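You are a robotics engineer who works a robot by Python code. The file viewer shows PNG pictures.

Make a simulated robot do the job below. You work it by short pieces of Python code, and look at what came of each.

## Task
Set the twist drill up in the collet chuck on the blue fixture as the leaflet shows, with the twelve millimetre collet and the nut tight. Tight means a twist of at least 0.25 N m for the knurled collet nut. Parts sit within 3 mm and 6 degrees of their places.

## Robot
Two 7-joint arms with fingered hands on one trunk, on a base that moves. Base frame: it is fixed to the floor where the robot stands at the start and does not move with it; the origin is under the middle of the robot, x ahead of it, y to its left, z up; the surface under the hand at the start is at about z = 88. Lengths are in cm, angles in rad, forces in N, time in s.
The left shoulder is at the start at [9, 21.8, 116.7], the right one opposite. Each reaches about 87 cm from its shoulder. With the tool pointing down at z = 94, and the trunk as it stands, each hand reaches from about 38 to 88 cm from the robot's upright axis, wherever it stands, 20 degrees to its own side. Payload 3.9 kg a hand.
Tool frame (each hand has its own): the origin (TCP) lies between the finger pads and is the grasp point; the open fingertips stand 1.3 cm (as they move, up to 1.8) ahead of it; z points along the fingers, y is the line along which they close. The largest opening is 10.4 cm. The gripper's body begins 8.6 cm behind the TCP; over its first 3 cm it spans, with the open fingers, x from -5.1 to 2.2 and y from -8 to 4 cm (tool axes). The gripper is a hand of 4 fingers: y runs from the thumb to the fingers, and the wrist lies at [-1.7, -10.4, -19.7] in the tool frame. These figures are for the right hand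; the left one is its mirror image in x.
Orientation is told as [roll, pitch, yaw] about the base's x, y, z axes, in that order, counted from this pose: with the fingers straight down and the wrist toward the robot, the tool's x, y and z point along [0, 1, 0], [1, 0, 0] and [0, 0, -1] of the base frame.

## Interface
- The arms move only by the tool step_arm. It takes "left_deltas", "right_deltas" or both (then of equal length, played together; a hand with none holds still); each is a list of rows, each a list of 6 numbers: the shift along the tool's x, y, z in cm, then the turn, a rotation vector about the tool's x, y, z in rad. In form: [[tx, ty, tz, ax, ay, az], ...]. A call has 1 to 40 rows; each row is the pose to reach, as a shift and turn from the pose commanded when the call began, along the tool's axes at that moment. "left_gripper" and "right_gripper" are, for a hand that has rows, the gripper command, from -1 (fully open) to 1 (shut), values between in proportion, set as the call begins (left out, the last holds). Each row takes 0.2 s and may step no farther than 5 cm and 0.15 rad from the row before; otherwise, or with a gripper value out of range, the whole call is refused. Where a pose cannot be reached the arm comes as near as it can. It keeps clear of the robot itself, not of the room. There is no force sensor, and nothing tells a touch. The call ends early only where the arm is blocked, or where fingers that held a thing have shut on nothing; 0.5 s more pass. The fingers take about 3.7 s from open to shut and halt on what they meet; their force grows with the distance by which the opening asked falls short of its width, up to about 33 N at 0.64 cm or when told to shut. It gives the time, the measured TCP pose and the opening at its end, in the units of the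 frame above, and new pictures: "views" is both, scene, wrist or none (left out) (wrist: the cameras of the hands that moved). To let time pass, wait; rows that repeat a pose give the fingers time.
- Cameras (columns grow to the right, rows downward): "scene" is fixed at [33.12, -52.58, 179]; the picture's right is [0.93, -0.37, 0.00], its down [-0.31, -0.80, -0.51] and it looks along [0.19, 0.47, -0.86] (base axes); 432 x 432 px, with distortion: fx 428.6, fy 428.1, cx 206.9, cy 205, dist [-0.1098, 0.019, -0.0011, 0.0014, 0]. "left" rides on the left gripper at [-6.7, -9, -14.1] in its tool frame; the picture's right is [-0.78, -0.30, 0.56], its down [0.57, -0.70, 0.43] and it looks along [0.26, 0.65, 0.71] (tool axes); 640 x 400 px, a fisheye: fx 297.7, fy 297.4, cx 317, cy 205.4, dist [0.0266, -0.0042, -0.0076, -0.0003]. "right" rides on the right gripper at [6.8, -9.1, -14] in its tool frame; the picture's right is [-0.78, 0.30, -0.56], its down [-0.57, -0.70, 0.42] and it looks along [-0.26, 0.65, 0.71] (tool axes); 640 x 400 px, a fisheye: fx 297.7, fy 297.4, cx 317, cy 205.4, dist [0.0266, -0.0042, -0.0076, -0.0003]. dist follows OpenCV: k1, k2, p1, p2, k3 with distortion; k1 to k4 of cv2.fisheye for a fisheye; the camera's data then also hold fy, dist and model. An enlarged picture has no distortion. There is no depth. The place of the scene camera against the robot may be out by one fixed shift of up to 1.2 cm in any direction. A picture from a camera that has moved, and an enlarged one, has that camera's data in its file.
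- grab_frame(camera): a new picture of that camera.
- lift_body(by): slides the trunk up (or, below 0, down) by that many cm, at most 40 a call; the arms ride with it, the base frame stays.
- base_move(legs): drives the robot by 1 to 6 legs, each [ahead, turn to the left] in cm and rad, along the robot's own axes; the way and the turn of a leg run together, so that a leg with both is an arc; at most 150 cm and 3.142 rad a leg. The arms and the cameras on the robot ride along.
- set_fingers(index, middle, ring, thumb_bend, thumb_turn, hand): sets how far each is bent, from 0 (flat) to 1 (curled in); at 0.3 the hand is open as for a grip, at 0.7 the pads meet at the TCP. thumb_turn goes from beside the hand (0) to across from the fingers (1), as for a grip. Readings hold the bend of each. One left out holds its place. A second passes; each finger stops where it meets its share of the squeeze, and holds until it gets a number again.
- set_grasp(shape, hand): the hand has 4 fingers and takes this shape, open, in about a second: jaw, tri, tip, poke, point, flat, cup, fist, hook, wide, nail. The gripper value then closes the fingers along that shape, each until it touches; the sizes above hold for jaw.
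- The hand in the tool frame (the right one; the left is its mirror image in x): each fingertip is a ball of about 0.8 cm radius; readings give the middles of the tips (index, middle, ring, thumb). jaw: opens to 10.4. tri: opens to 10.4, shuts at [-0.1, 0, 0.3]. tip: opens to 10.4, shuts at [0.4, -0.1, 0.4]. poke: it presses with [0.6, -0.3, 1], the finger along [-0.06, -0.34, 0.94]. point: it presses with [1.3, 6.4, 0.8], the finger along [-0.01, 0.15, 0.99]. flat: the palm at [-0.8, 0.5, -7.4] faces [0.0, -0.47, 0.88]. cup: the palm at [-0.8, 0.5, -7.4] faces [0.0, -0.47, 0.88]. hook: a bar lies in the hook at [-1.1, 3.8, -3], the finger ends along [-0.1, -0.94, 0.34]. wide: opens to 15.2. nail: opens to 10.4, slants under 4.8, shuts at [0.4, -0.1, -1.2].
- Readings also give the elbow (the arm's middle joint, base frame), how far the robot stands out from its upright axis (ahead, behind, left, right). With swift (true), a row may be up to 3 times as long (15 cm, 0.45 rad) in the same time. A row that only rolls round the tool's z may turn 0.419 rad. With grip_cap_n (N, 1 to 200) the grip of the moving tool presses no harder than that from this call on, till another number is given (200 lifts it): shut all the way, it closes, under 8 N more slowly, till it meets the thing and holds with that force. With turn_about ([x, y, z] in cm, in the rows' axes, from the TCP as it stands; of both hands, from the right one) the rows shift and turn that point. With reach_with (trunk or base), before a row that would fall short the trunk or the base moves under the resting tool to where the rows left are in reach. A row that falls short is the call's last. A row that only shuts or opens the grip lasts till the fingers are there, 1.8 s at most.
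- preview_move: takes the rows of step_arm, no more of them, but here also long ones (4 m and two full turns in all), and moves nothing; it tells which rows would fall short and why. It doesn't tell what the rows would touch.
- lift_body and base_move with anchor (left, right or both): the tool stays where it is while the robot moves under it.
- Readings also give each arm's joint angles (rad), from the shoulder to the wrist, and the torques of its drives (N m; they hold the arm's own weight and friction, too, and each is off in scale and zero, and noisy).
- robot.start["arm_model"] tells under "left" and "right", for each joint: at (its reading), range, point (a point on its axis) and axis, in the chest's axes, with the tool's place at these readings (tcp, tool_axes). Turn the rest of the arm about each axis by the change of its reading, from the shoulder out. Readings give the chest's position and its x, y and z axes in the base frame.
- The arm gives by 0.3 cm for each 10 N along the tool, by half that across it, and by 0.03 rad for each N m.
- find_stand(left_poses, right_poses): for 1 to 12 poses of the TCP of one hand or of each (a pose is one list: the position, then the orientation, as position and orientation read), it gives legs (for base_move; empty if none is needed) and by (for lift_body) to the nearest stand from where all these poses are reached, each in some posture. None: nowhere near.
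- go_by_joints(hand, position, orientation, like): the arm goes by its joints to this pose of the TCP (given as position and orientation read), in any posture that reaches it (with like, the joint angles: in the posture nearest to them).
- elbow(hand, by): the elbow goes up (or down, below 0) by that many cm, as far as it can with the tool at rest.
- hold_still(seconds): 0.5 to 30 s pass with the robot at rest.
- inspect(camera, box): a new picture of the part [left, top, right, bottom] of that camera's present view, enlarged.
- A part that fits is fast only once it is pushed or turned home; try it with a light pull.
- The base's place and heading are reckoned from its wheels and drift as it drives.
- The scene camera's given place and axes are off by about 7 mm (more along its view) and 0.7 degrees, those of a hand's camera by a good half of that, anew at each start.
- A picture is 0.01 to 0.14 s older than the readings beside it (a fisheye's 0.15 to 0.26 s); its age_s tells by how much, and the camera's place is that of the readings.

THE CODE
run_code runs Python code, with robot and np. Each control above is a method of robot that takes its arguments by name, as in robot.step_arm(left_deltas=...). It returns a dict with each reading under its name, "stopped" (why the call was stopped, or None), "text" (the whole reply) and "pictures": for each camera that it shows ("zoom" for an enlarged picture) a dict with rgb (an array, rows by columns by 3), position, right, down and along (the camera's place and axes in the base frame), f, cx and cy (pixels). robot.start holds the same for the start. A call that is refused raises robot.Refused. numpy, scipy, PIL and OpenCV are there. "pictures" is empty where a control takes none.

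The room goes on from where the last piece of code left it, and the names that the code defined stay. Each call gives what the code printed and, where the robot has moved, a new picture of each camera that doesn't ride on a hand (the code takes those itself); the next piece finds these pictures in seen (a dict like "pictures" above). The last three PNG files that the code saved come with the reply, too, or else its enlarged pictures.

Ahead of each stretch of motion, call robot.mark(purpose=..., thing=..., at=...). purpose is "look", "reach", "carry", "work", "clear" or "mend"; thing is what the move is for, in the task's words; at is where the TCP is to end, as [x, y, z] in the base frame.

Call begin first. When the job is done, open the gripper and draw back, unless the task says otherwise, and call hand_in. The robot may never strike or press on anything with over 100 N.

Request:
begin()

```text
The code runs in /workdir/runs/start0.
time_s: 0.0
left_position: [59.89, 9.71, 123.26]
left_orientation: [0.0, 0.002, 0.001]
left_width: 10.36
left_shape: jaw
left_bend: [0.3, 0.3, 0.3, 0.3, 0.98]
left_fingertips: [[-1.2, 5.9, 0.29], [1.07, 6.02, 0.34], [3.5, 6.0, 0.03], [-0.07, -6.04, 0.09]]
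left_joint angles: [1.401, 0.714, -0.524, 1.737, 0.986, -1.984, 0.944]
left_joint torques: [19.54, 2.9, 6.84, -1.37, -0.83, 0.55, 0.06]
left_elbow: [36.22, 32.17, 117.77]
right_position: [49.25, -31.76, 114.78]
right_orientation: [0.001, 0.001, 0.0]
right_width: 10.4
right_shape: jaw
right_bend: [0.3, 0.3, 0.3, 0.3, 0.98]
right_fingertips: [[1.23, 5.9, 0.3], [-1.11, 6.03, 0.44], [-3.56, 5.87, 0.0], [0.0, -5.98, 0.09]]
right_joint angles: [0.628, 2.149, -0.253, 2.265, 1.826, -1.033, 0.742]
right_joint torques: [7.7, 9.02, 8.35, -6.64, -1.31, 0.78, 0.1]
right_elbow: [6.04, -46.85, 130.77]
trunk travel left (down, up): [-60.3, 33.7]
robot x, y, heading: [-0.09, 0.0, -0.001]
stands out: [67.6, 23.5, 39.9, 54.8]
chest position: [0.03, 0.07, 115.12]
chest axes: [[1.0, 0.0, -0.0002], [0.0, 1.0, 0.0001], [0.0002, -0.0001, 1.0]]
at 0 s; pictures: scene
```

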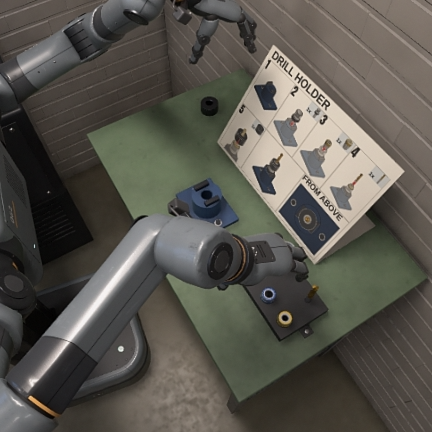

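```python
from PIL import Image
import cv2
print(robot.start.keys())
print(robot.start['arm_model'])
def save(p,name,scale=1):
    im=Image.fromarray(np.asarray(p['rgb']).astype('uint8'))
    if scale!=1: im=im.resize((int(im.width*scale),int(im.height*scale)),Image.LANCZOS)
    im.save(name)
r=robot.inspect(camera='scene',box=[210,40,410,270]); z1=r['pictures']['zoom']; print(r['text']); print({k:v for k,v in z1.items() if k!='rgb'}, z1['rgb'].shape)
save(z1,'leaf.png')
r=robot.grab_frame(camera='left'); pl=r['pictures']['left']; save(pl,'l.png',1.5)
r=robot.grab_frame(camera='right'); pr=r['pictures']['right']; save(pr,'r.png',1.5)
```

```text
dict_keys(['stopped', 'text', 'time_s', 'left_position', 'left_orientation', 'left_width', 'left_shape', 'left_bend', 'left_fingertips', 'left_joint angles', 'left_joint torques', 'left_elbow', 'right_position', 'right_orientation', 'right_width', 'right_shape', 'right_bend', 'right_fingertips', 'right_joint angles', 'right_joint torques', 'right_elbow', 'trunk travel left (down, up)', 'robot x, y, heading', 'stands out', 'chest position', 'chest axes', 'pictures', 'arm_model'])
{'left': {'at': [1.40185, 0.71332, -0.52308, 1.7373, 0.98541, -1.98357, 0.94352], 'range': [[-1.15192, 2.96706], [-0.40143, 2.56563], [-2.56563, 2.56563], [0.03491, 2.51327], [-2.86234, 2.86234], [-2.00713, 2.00713], [-3.00197, 3.00197]], 'point': [[6.98, 15.36, 0.01], [9.0, 21.81, 1.64], [16.84, 25.53, 1.39], [36.13, 32.2, 2.75], [41.02, 25.04, 10.02], [49.37, 11.48, 27.94], [52.68, 11.49, 23.55]], 'axis': [[0.0001, -0.9554, -0.2954], [0.168, -0.2912, 0.9418], [-0.9027, -0.4293, 0.0283], [0.2591, -0.5951, -0.7607], [-0.189, 0.7411, -0.6442], [-0.6462, -0.5878, -0.4867], [-0.6014, -0.0003, 0.799]], 'slides': [False, False, False, False, False, False, False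], 'tcp': [59.81, 9.81, 8.28], 'tool_axes': [[-0.0011, 1.0, -0.0005], [1.0, 0.0011, -0.0005], [-0.0005, -0.0005, -1.0]]}, 'right': {'at': [0.62779, 2.14867, -0.25325, 2.26509, 1.82527, -1.03376, 0.74159], 'range': [[-1.15192, 2.96706], [-0.40143, 2.56563], [-2.56563, 2.56563], [0.03491, 2.51327], [-2.86234, 2.86234], [-2.00713, 2.00713], [-3.00197, 3.00197]], 'point': [[6.98, -15.35, 0.01], [8.19, -22.18, 0.38], [6.79, -29.58, 4.69], [6.28, -46.71, 15.86], [16.55, -42.25, 17.42], [38.74, -33.35, 19.28], [42.05, -33.35, 14.89]], 'axis': [[-0.0001, -0.9553, 0.2956], [-0.8092, -0.1736, -0.5613], [-0.1613, -0.853, 0.4964], [-0.3442, 0.52, 0.7818], [0.814, 0.5802, -0.0275], [0.5394, -0.7376, 0.4061], [0.6015, 0.0, -0.7989]], 'slides': [False, False, False, False, False, False, False], 'tcp': [49.17, -31.67, -0.38], 'tool_axes': [[0.0003, 1.0, 0.0002], [1.0, -0.0003, -0.0005], [-0.0005, 0.0002, -1.0]]}}
1.81 times; it has an f, cx and cy of its own
{'position': array([ 33.12, -52.58, 179.  ]), 'right': array([ 0.9309, -0.3653,  0.    ]), 'down': array([-0.3144, -0.8012, -0.5091]), 'along': array([ 0.186 ,  0.4739, -0.8607]), 'f': 776.1, 'cx': 22.1, 'cy': 310.6, 'age_s': 0.129} (432, 432, 3)
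at 0 s; pictures: leaf.png, l.png, r.png
```

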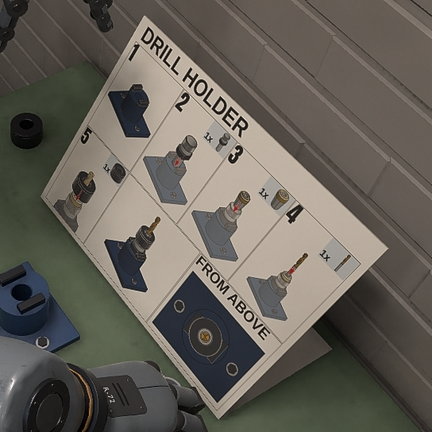

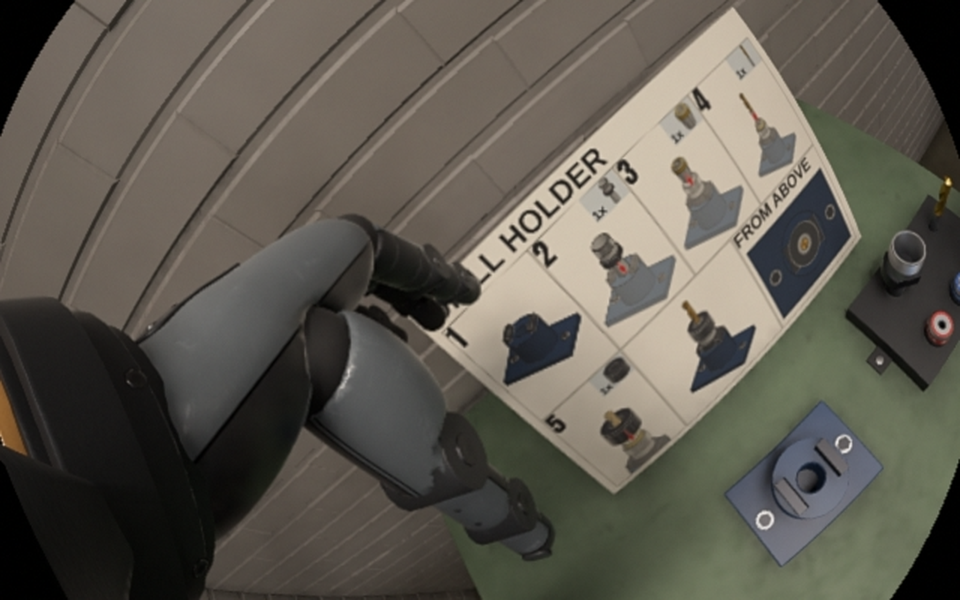

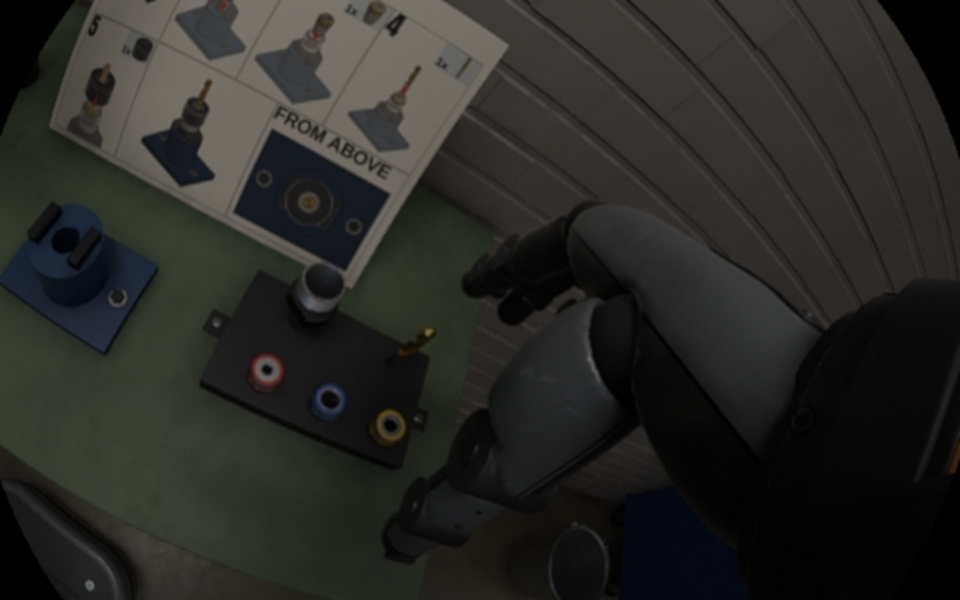

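```python
def zoom(cam,box,name=None,scale=2,gain=1.0):
    r=robot.inspect(camera=cam,box=[int(b) for b in box]); z=r['pictures']['zoom']
    if name:
        im=np.clip(z['rgb'].astype(float)*gain,0,255).astype('uint8')
        im=Image.fromarray(im); im=im.resize((int(im.width*scale),int(im.height*scale)),Image.LANCZOS); im.save(name)
    return z
a=zoom('left',[360,100,470,230],'a.png'); print(a['rgb'].shape)
b=zoom('left',[430,20,550,170],'b.png')
c=zoom('left',[380,110,580,320],'c.png')
```

```text
(640, 640, 3)
at 0 s; pictures: a.png, b.png, c.png
```

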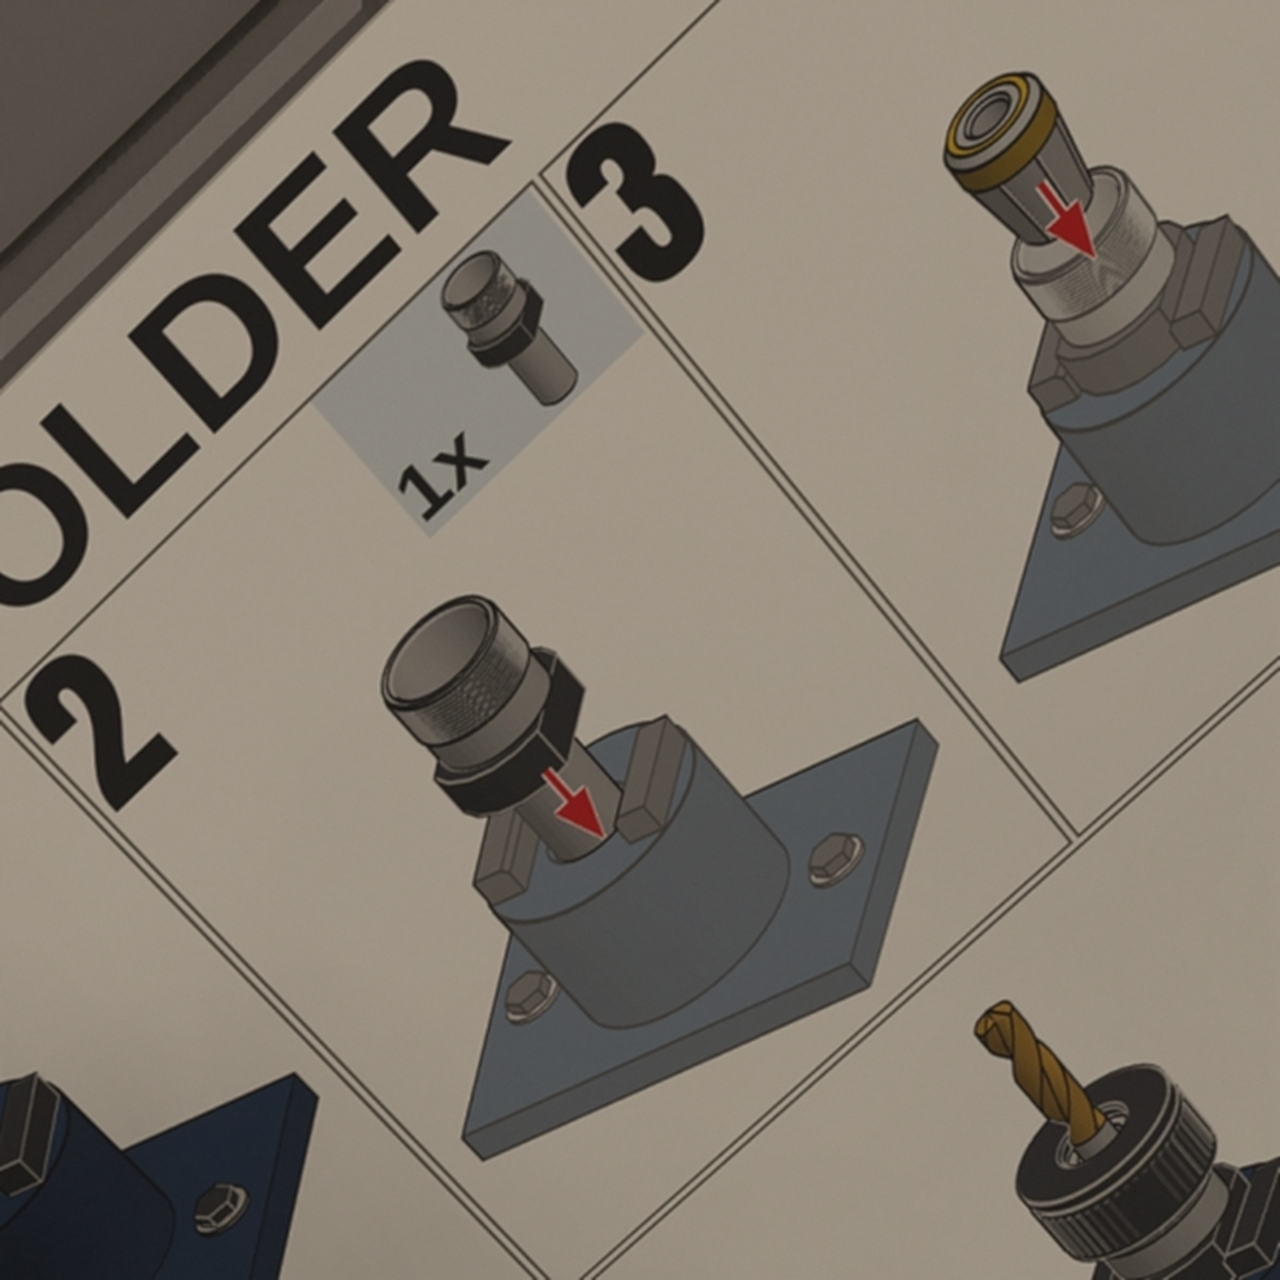

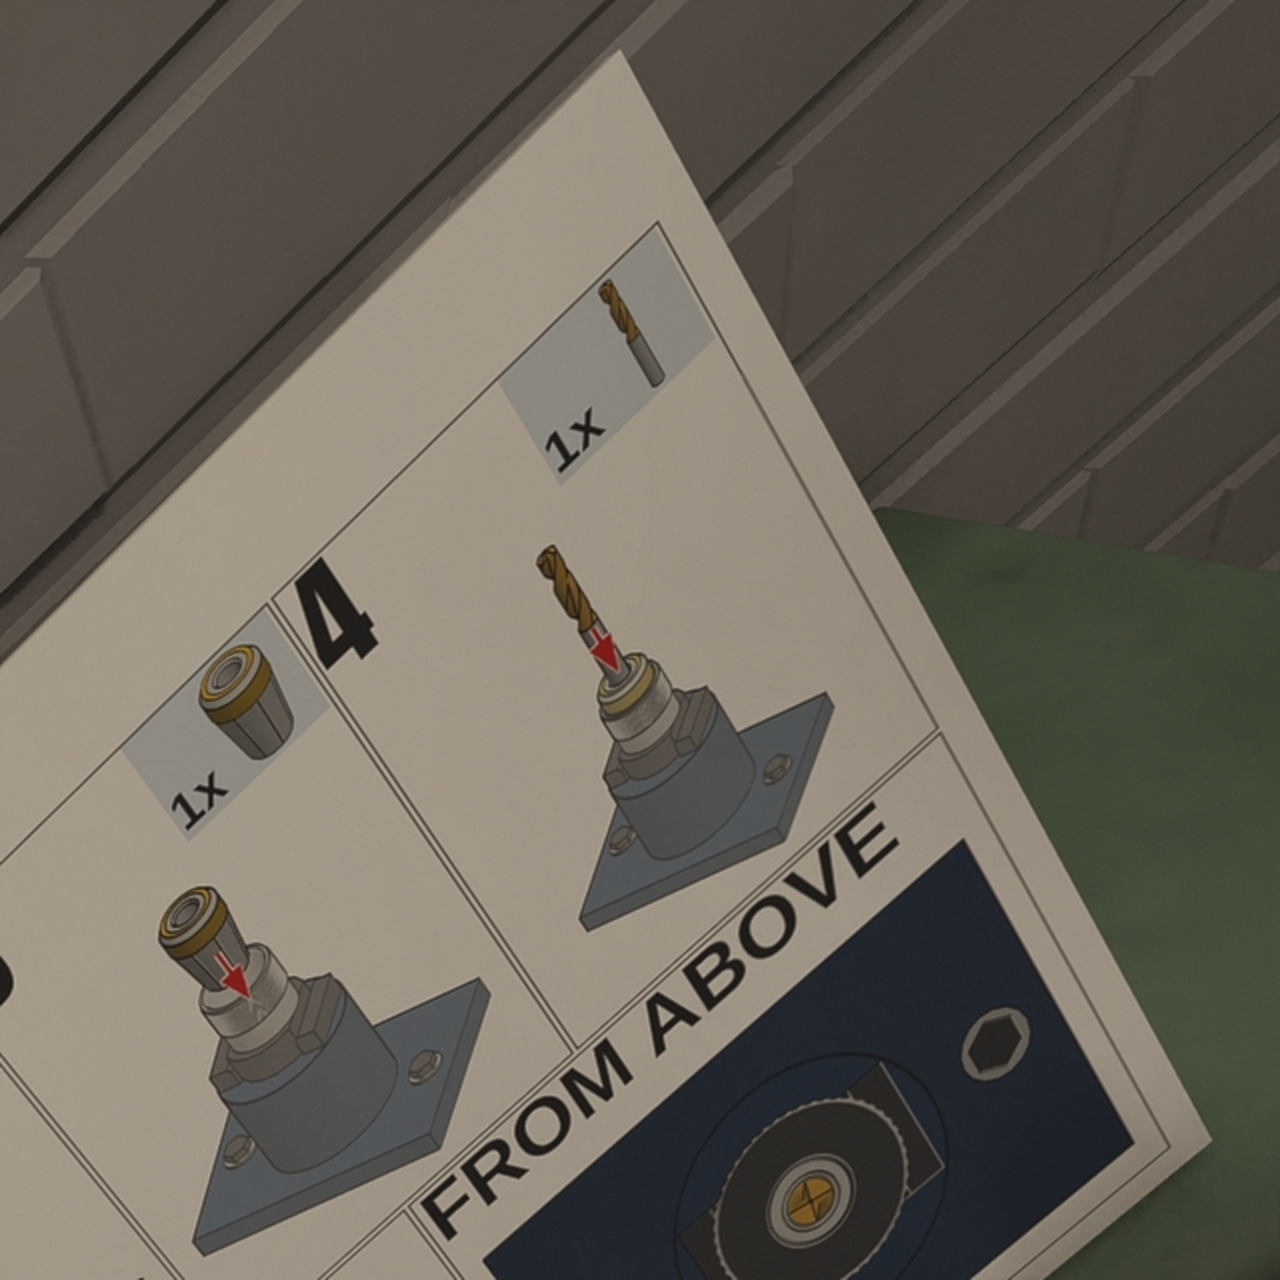

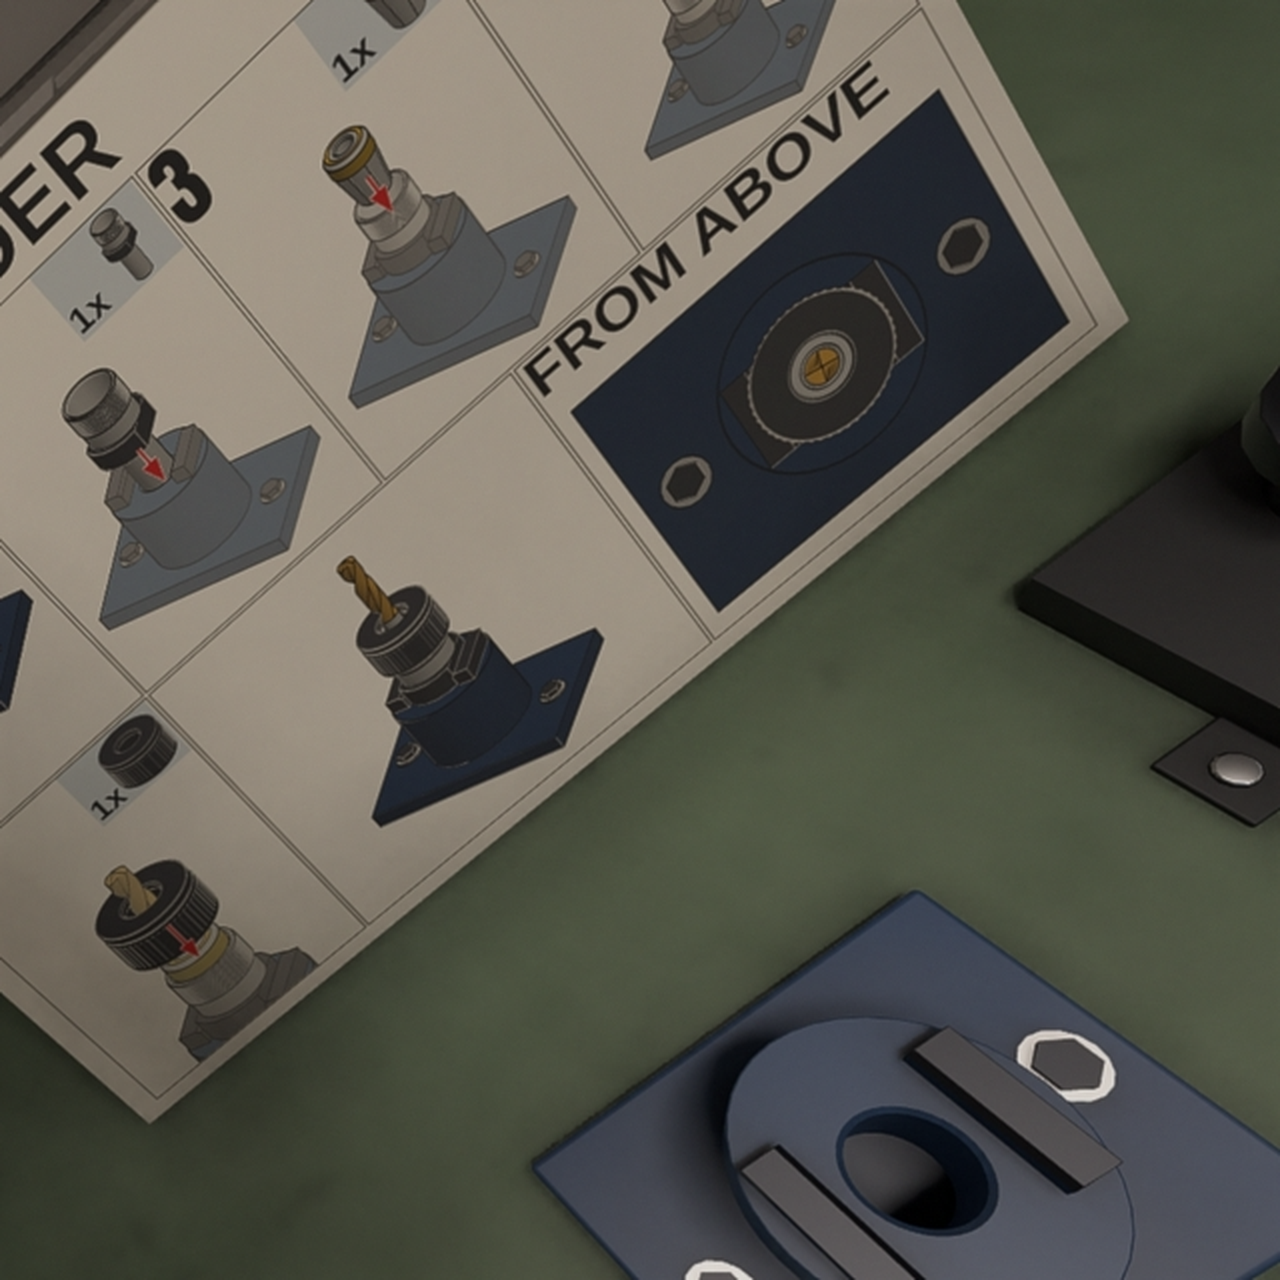

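```python
zr_tray=zoom('right',[125,160,305,330],'a.png',gain=2.0)
zl_fix=zoom('left',[480,265,595,380],'b.png',gain=1.3)
zl_tray=zoom('left',[540,105,640,275],'c.png',gain=1.5)
for z in (zr_tray,zl_fix,zl_tray): print({k:v for k,v in z.items() if k!='rgb'})
```

```text
{'position': array([ 40.04, -24.9 , 128.59]), 'right': array([ 0.2962, -0.7771,  0.5554]), 'down': array([-0.702 , -0.5714, -0.4252]), 'along': array([ 0.6478, -0.264 , -0.7146]), 'f': 847.1, 'cx': 674.3, 'cy': 175.8, 'age_s': 0.225}
{'position': array([ 50.94,   2.95, 137.46]), 'right': array([-0.2957, -0.7761, -0.5569]), 'down': array([-0.7031,  0.5715, -0.4233]), 'along': array([ 0.6467,  0.2664, -0.7147]), 'f': 634.7, 'cx': -389.2, 'cy': -74.8, 'age_s': 0.174}
{'position': array([ 50.94,   2.95, 137.46]), 'right': array([-0.2957, -0.7761, -0.5569]), 'down': array([-0.7031,  0.5715, -0.4233]), 'along': array([ 0.6467,  0.2664, -0.7147]), 'f': 250.5, 'cx': 102.8, 'cy': 536.9, 'age_s': 0.174}
at 0 s; pictures: a.png, b.png, c.png
```

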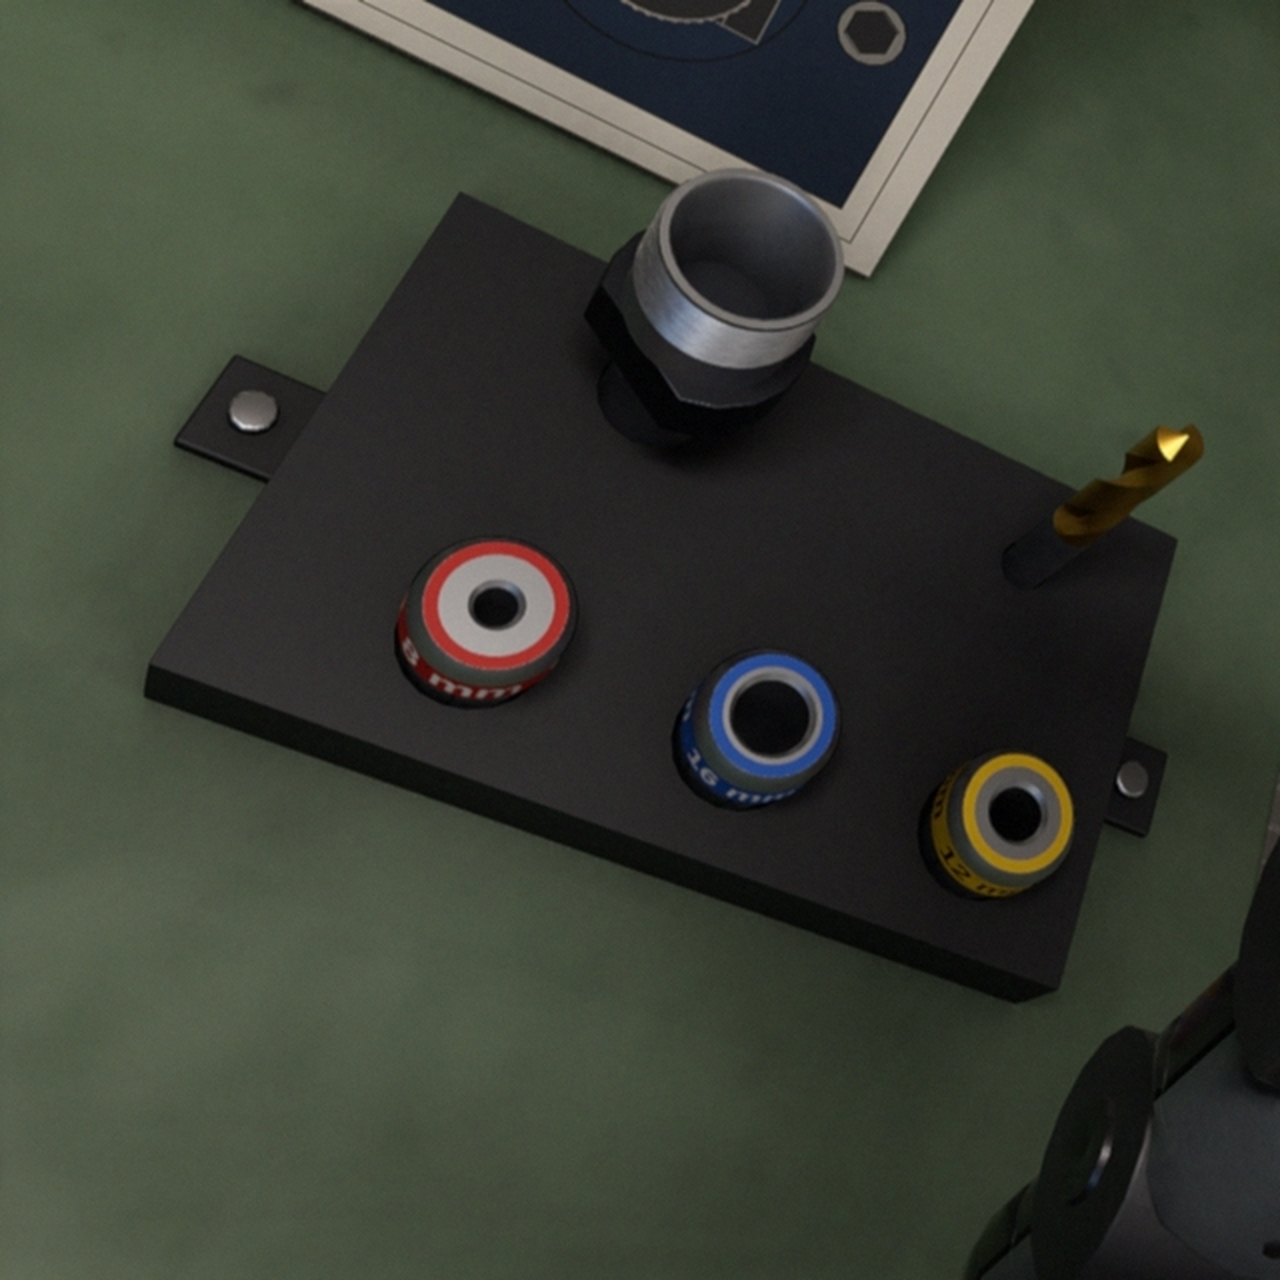

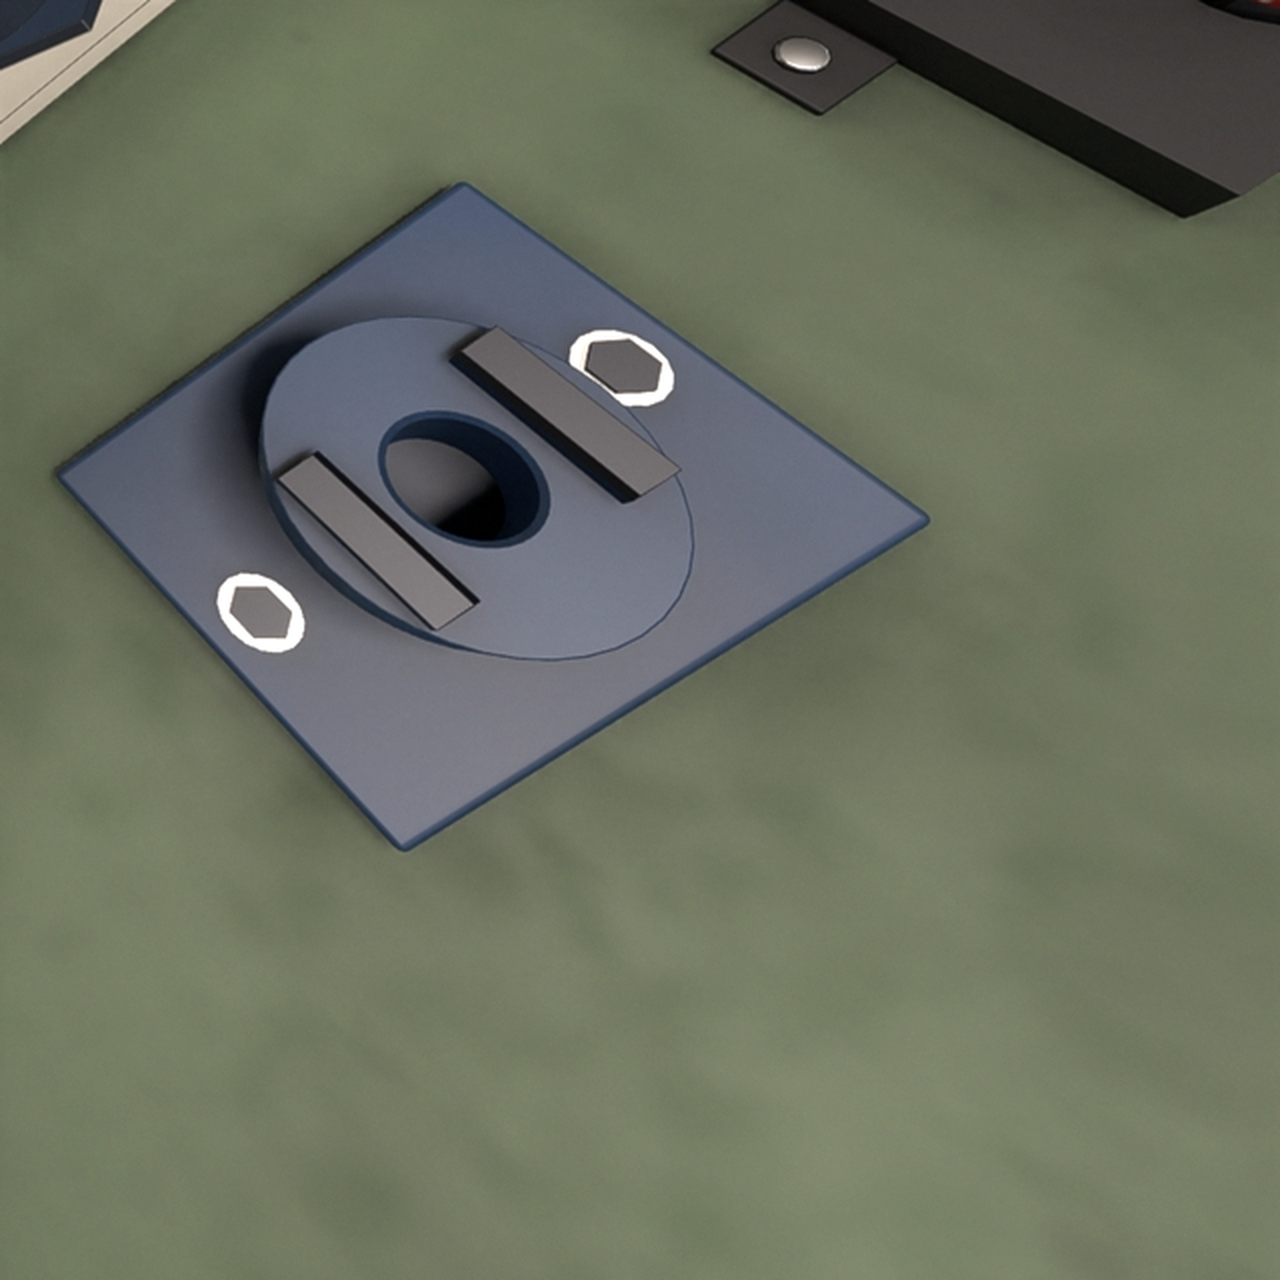

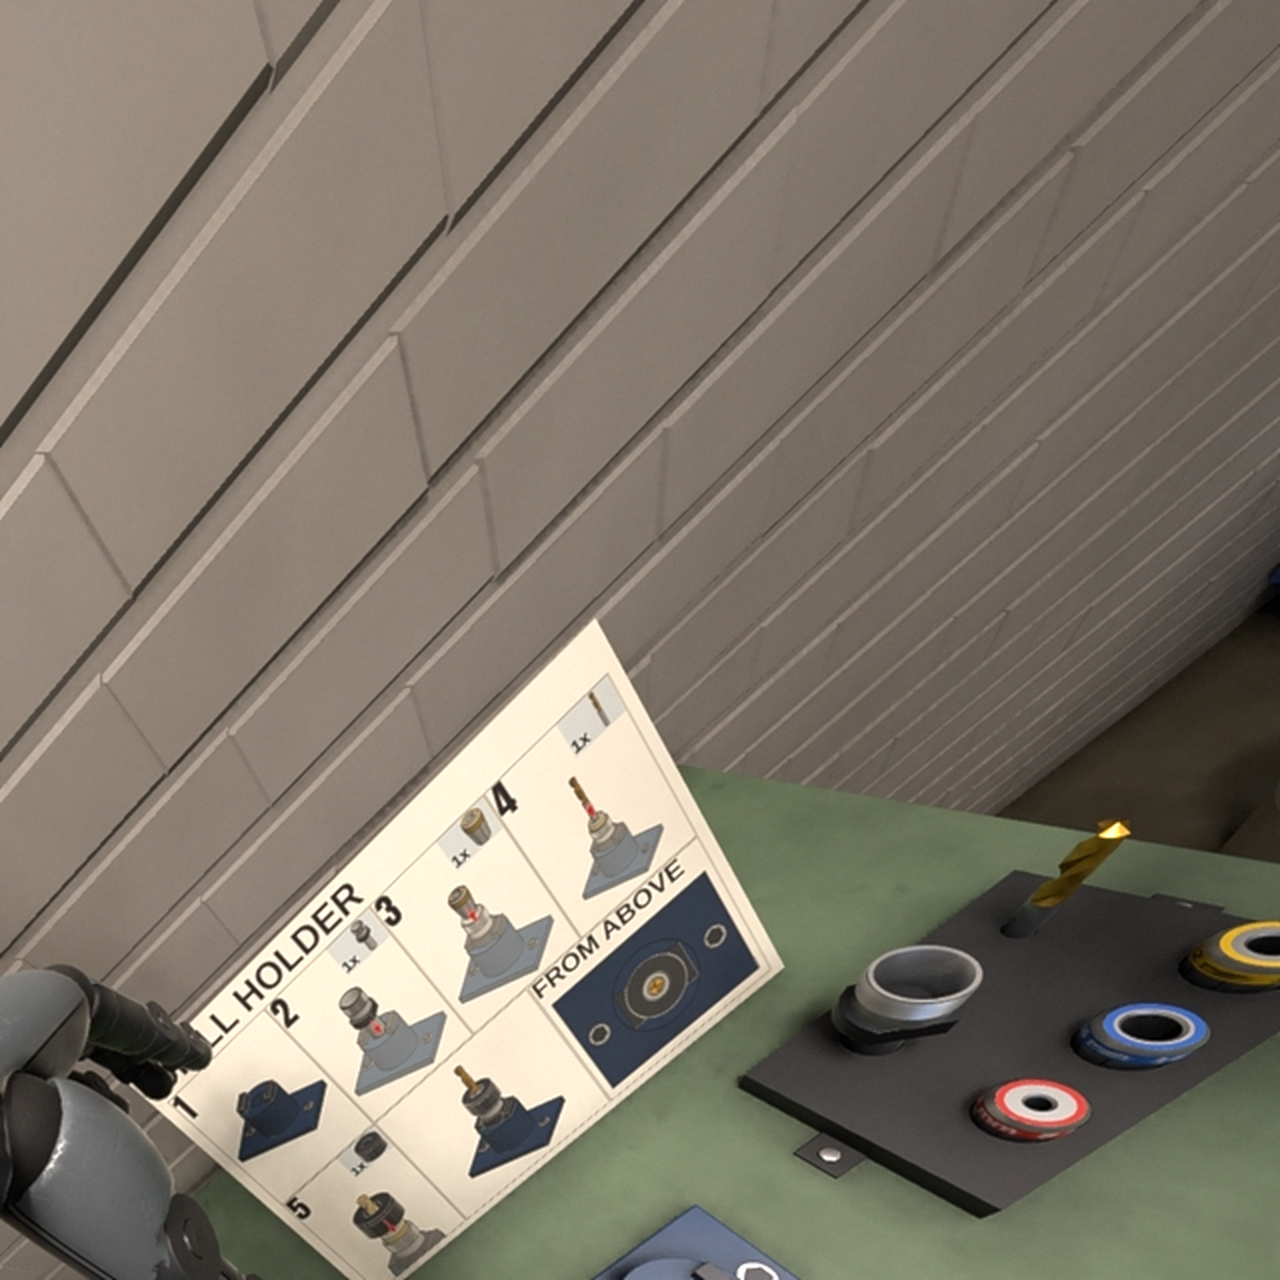

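```python
zs_fix=zoom('scene',[164,165,244,245],'a.png',scale=3,gain=1.5)
zs_nut=zoom('scene',[175,70,247,142],'b.png',scale=3,gain=2.0)
zs_tray=zoom('scene',[238,255,338,355],'c.png',scale=3,gain=1.5)
for z in (zs_fix,zs_nut,zs_tray): print({k:v for k,v in z.items() if k in('f','cx','cy')},z['rgb'].shape)
```

```text
{'f': 2305.8, 'cx': 231.5, 'cy': 215.9} (432, 432, 3)
{'f': 2522.5, 'cx': 191.9, 'cy': 803.8} (432, 432, 3)
{'f': 1784.1, 'cx': -128.3, 'cy': -209.0} (432, 432, 3)
at 0 s; pictures: a.png, b.png, c.png
```

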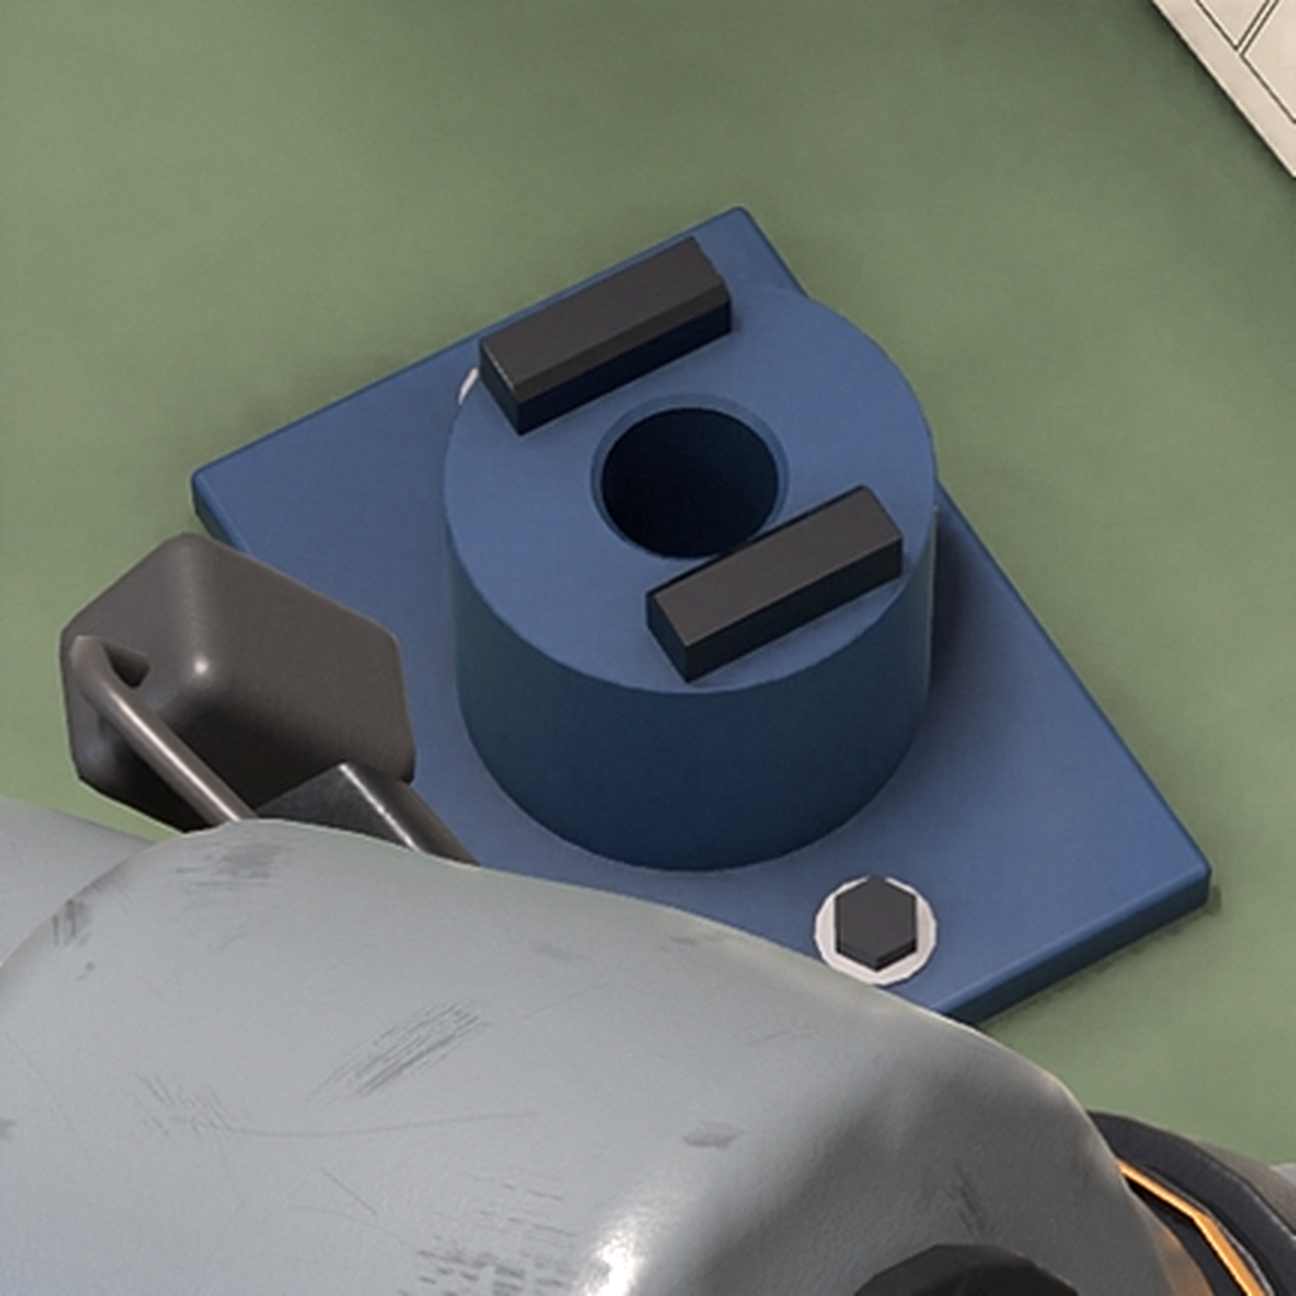

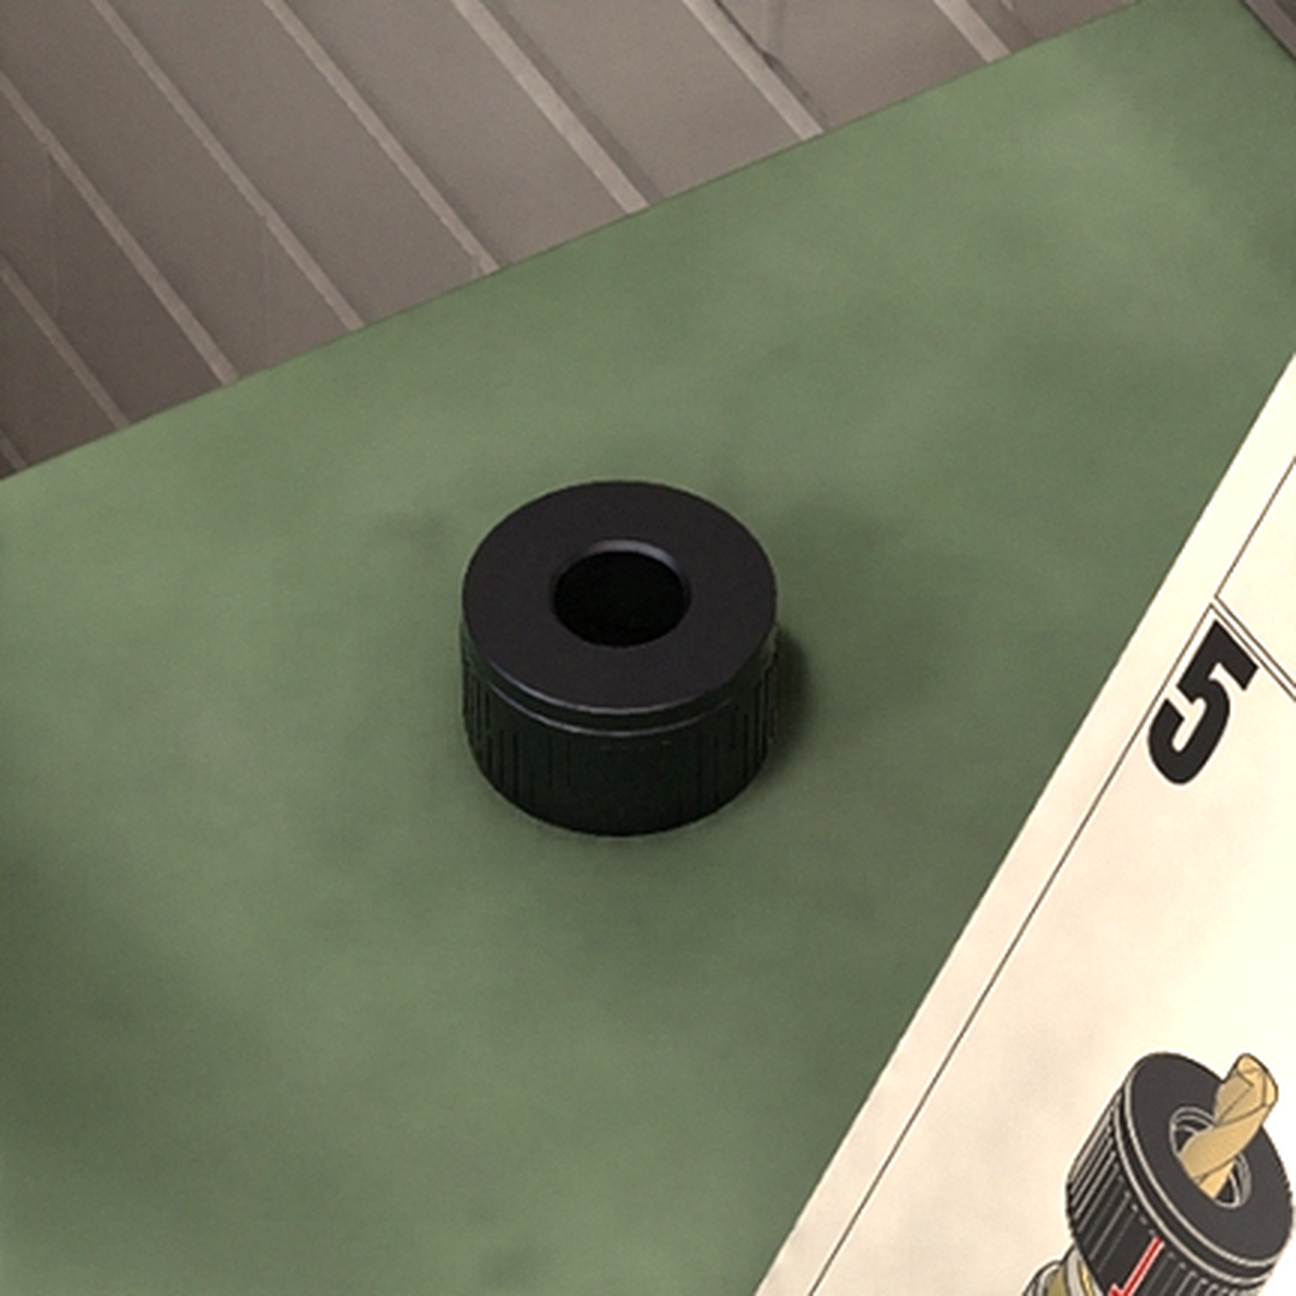

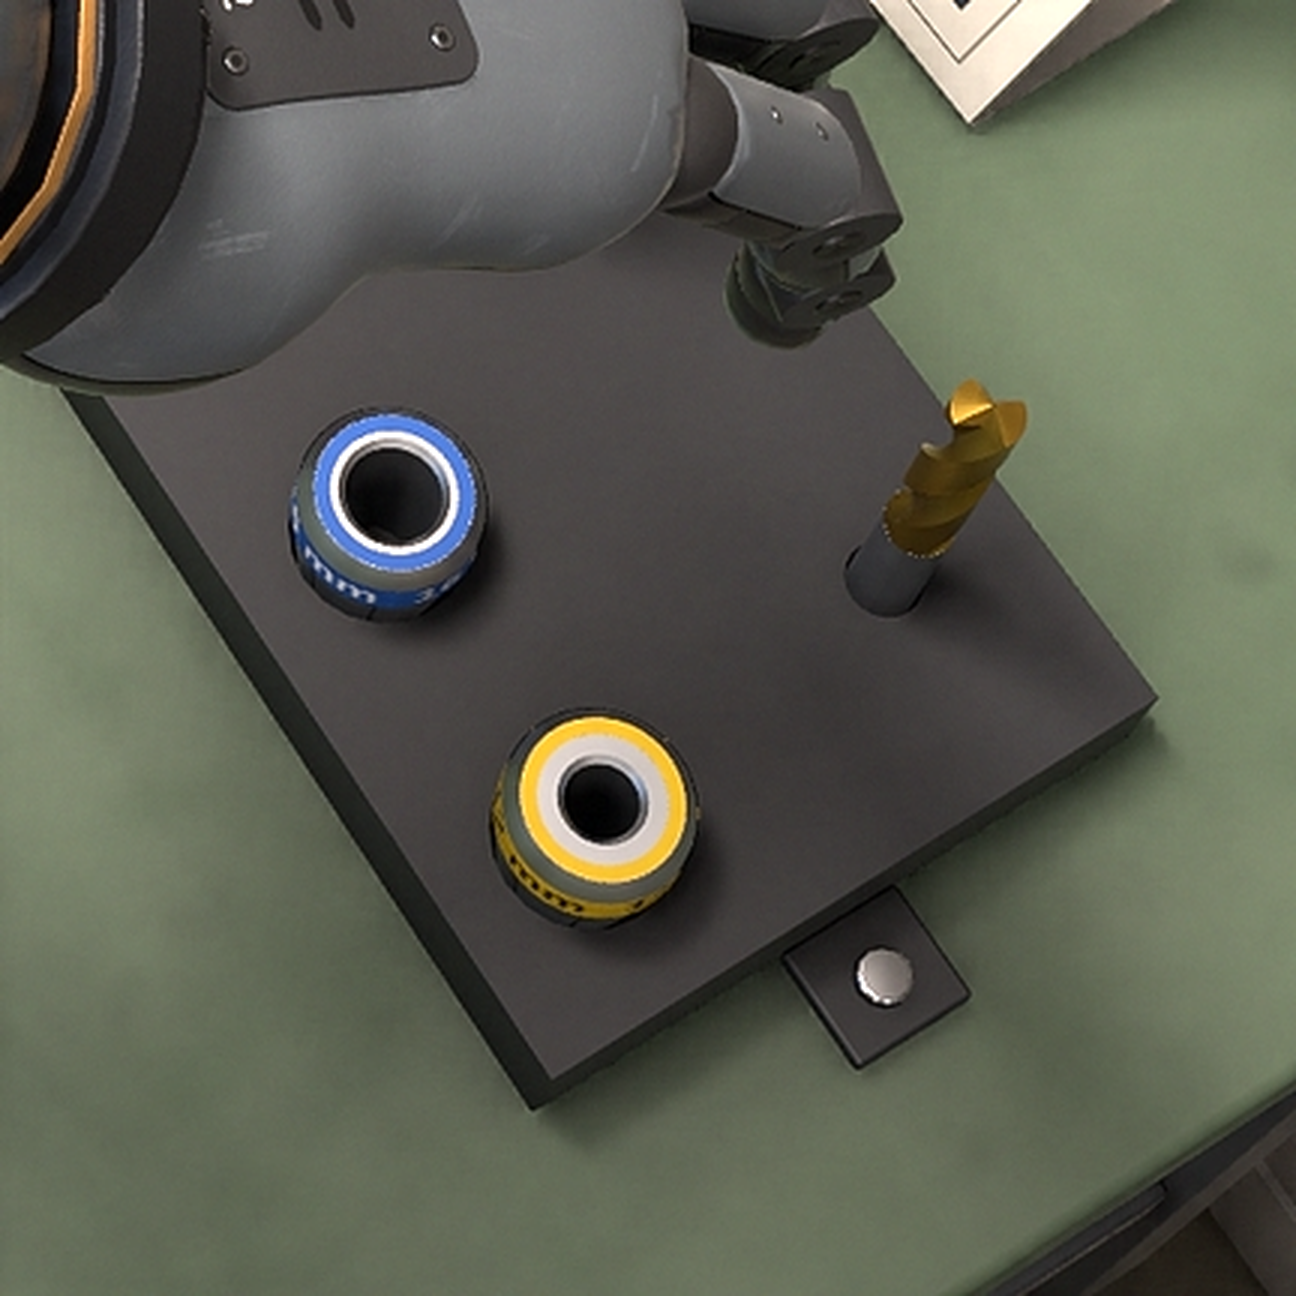

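```python
zr_fix=zoom('right',[0,125,115,240],'a.png',gain=2.5)
zr_body=zoom('right',[175,160,250,235],'b.png',gain=3.0)
zl_body=zoom('left',[575,145,630,205],'c.png',gain=2.5)
for z in (zr_fix,zr_body,zl_body): print({k:v for k,v in z.items() if k in('f','cx','cy')},z['rgb'].shape)
```

```text
{'f': 615.9, 'cx': 1130.4, 'cy': 404.0} (640, 640, 3)
{'f': 2217.5, 'cx': 1147.1, 'cy': 384.2} (640, 640, 3)
{'f': 1086.1, 'cx': -1247.6, 'cy': 503.2} (640, 640, 3)
at 0 s; pictures: a.png, b.png, c.png
```

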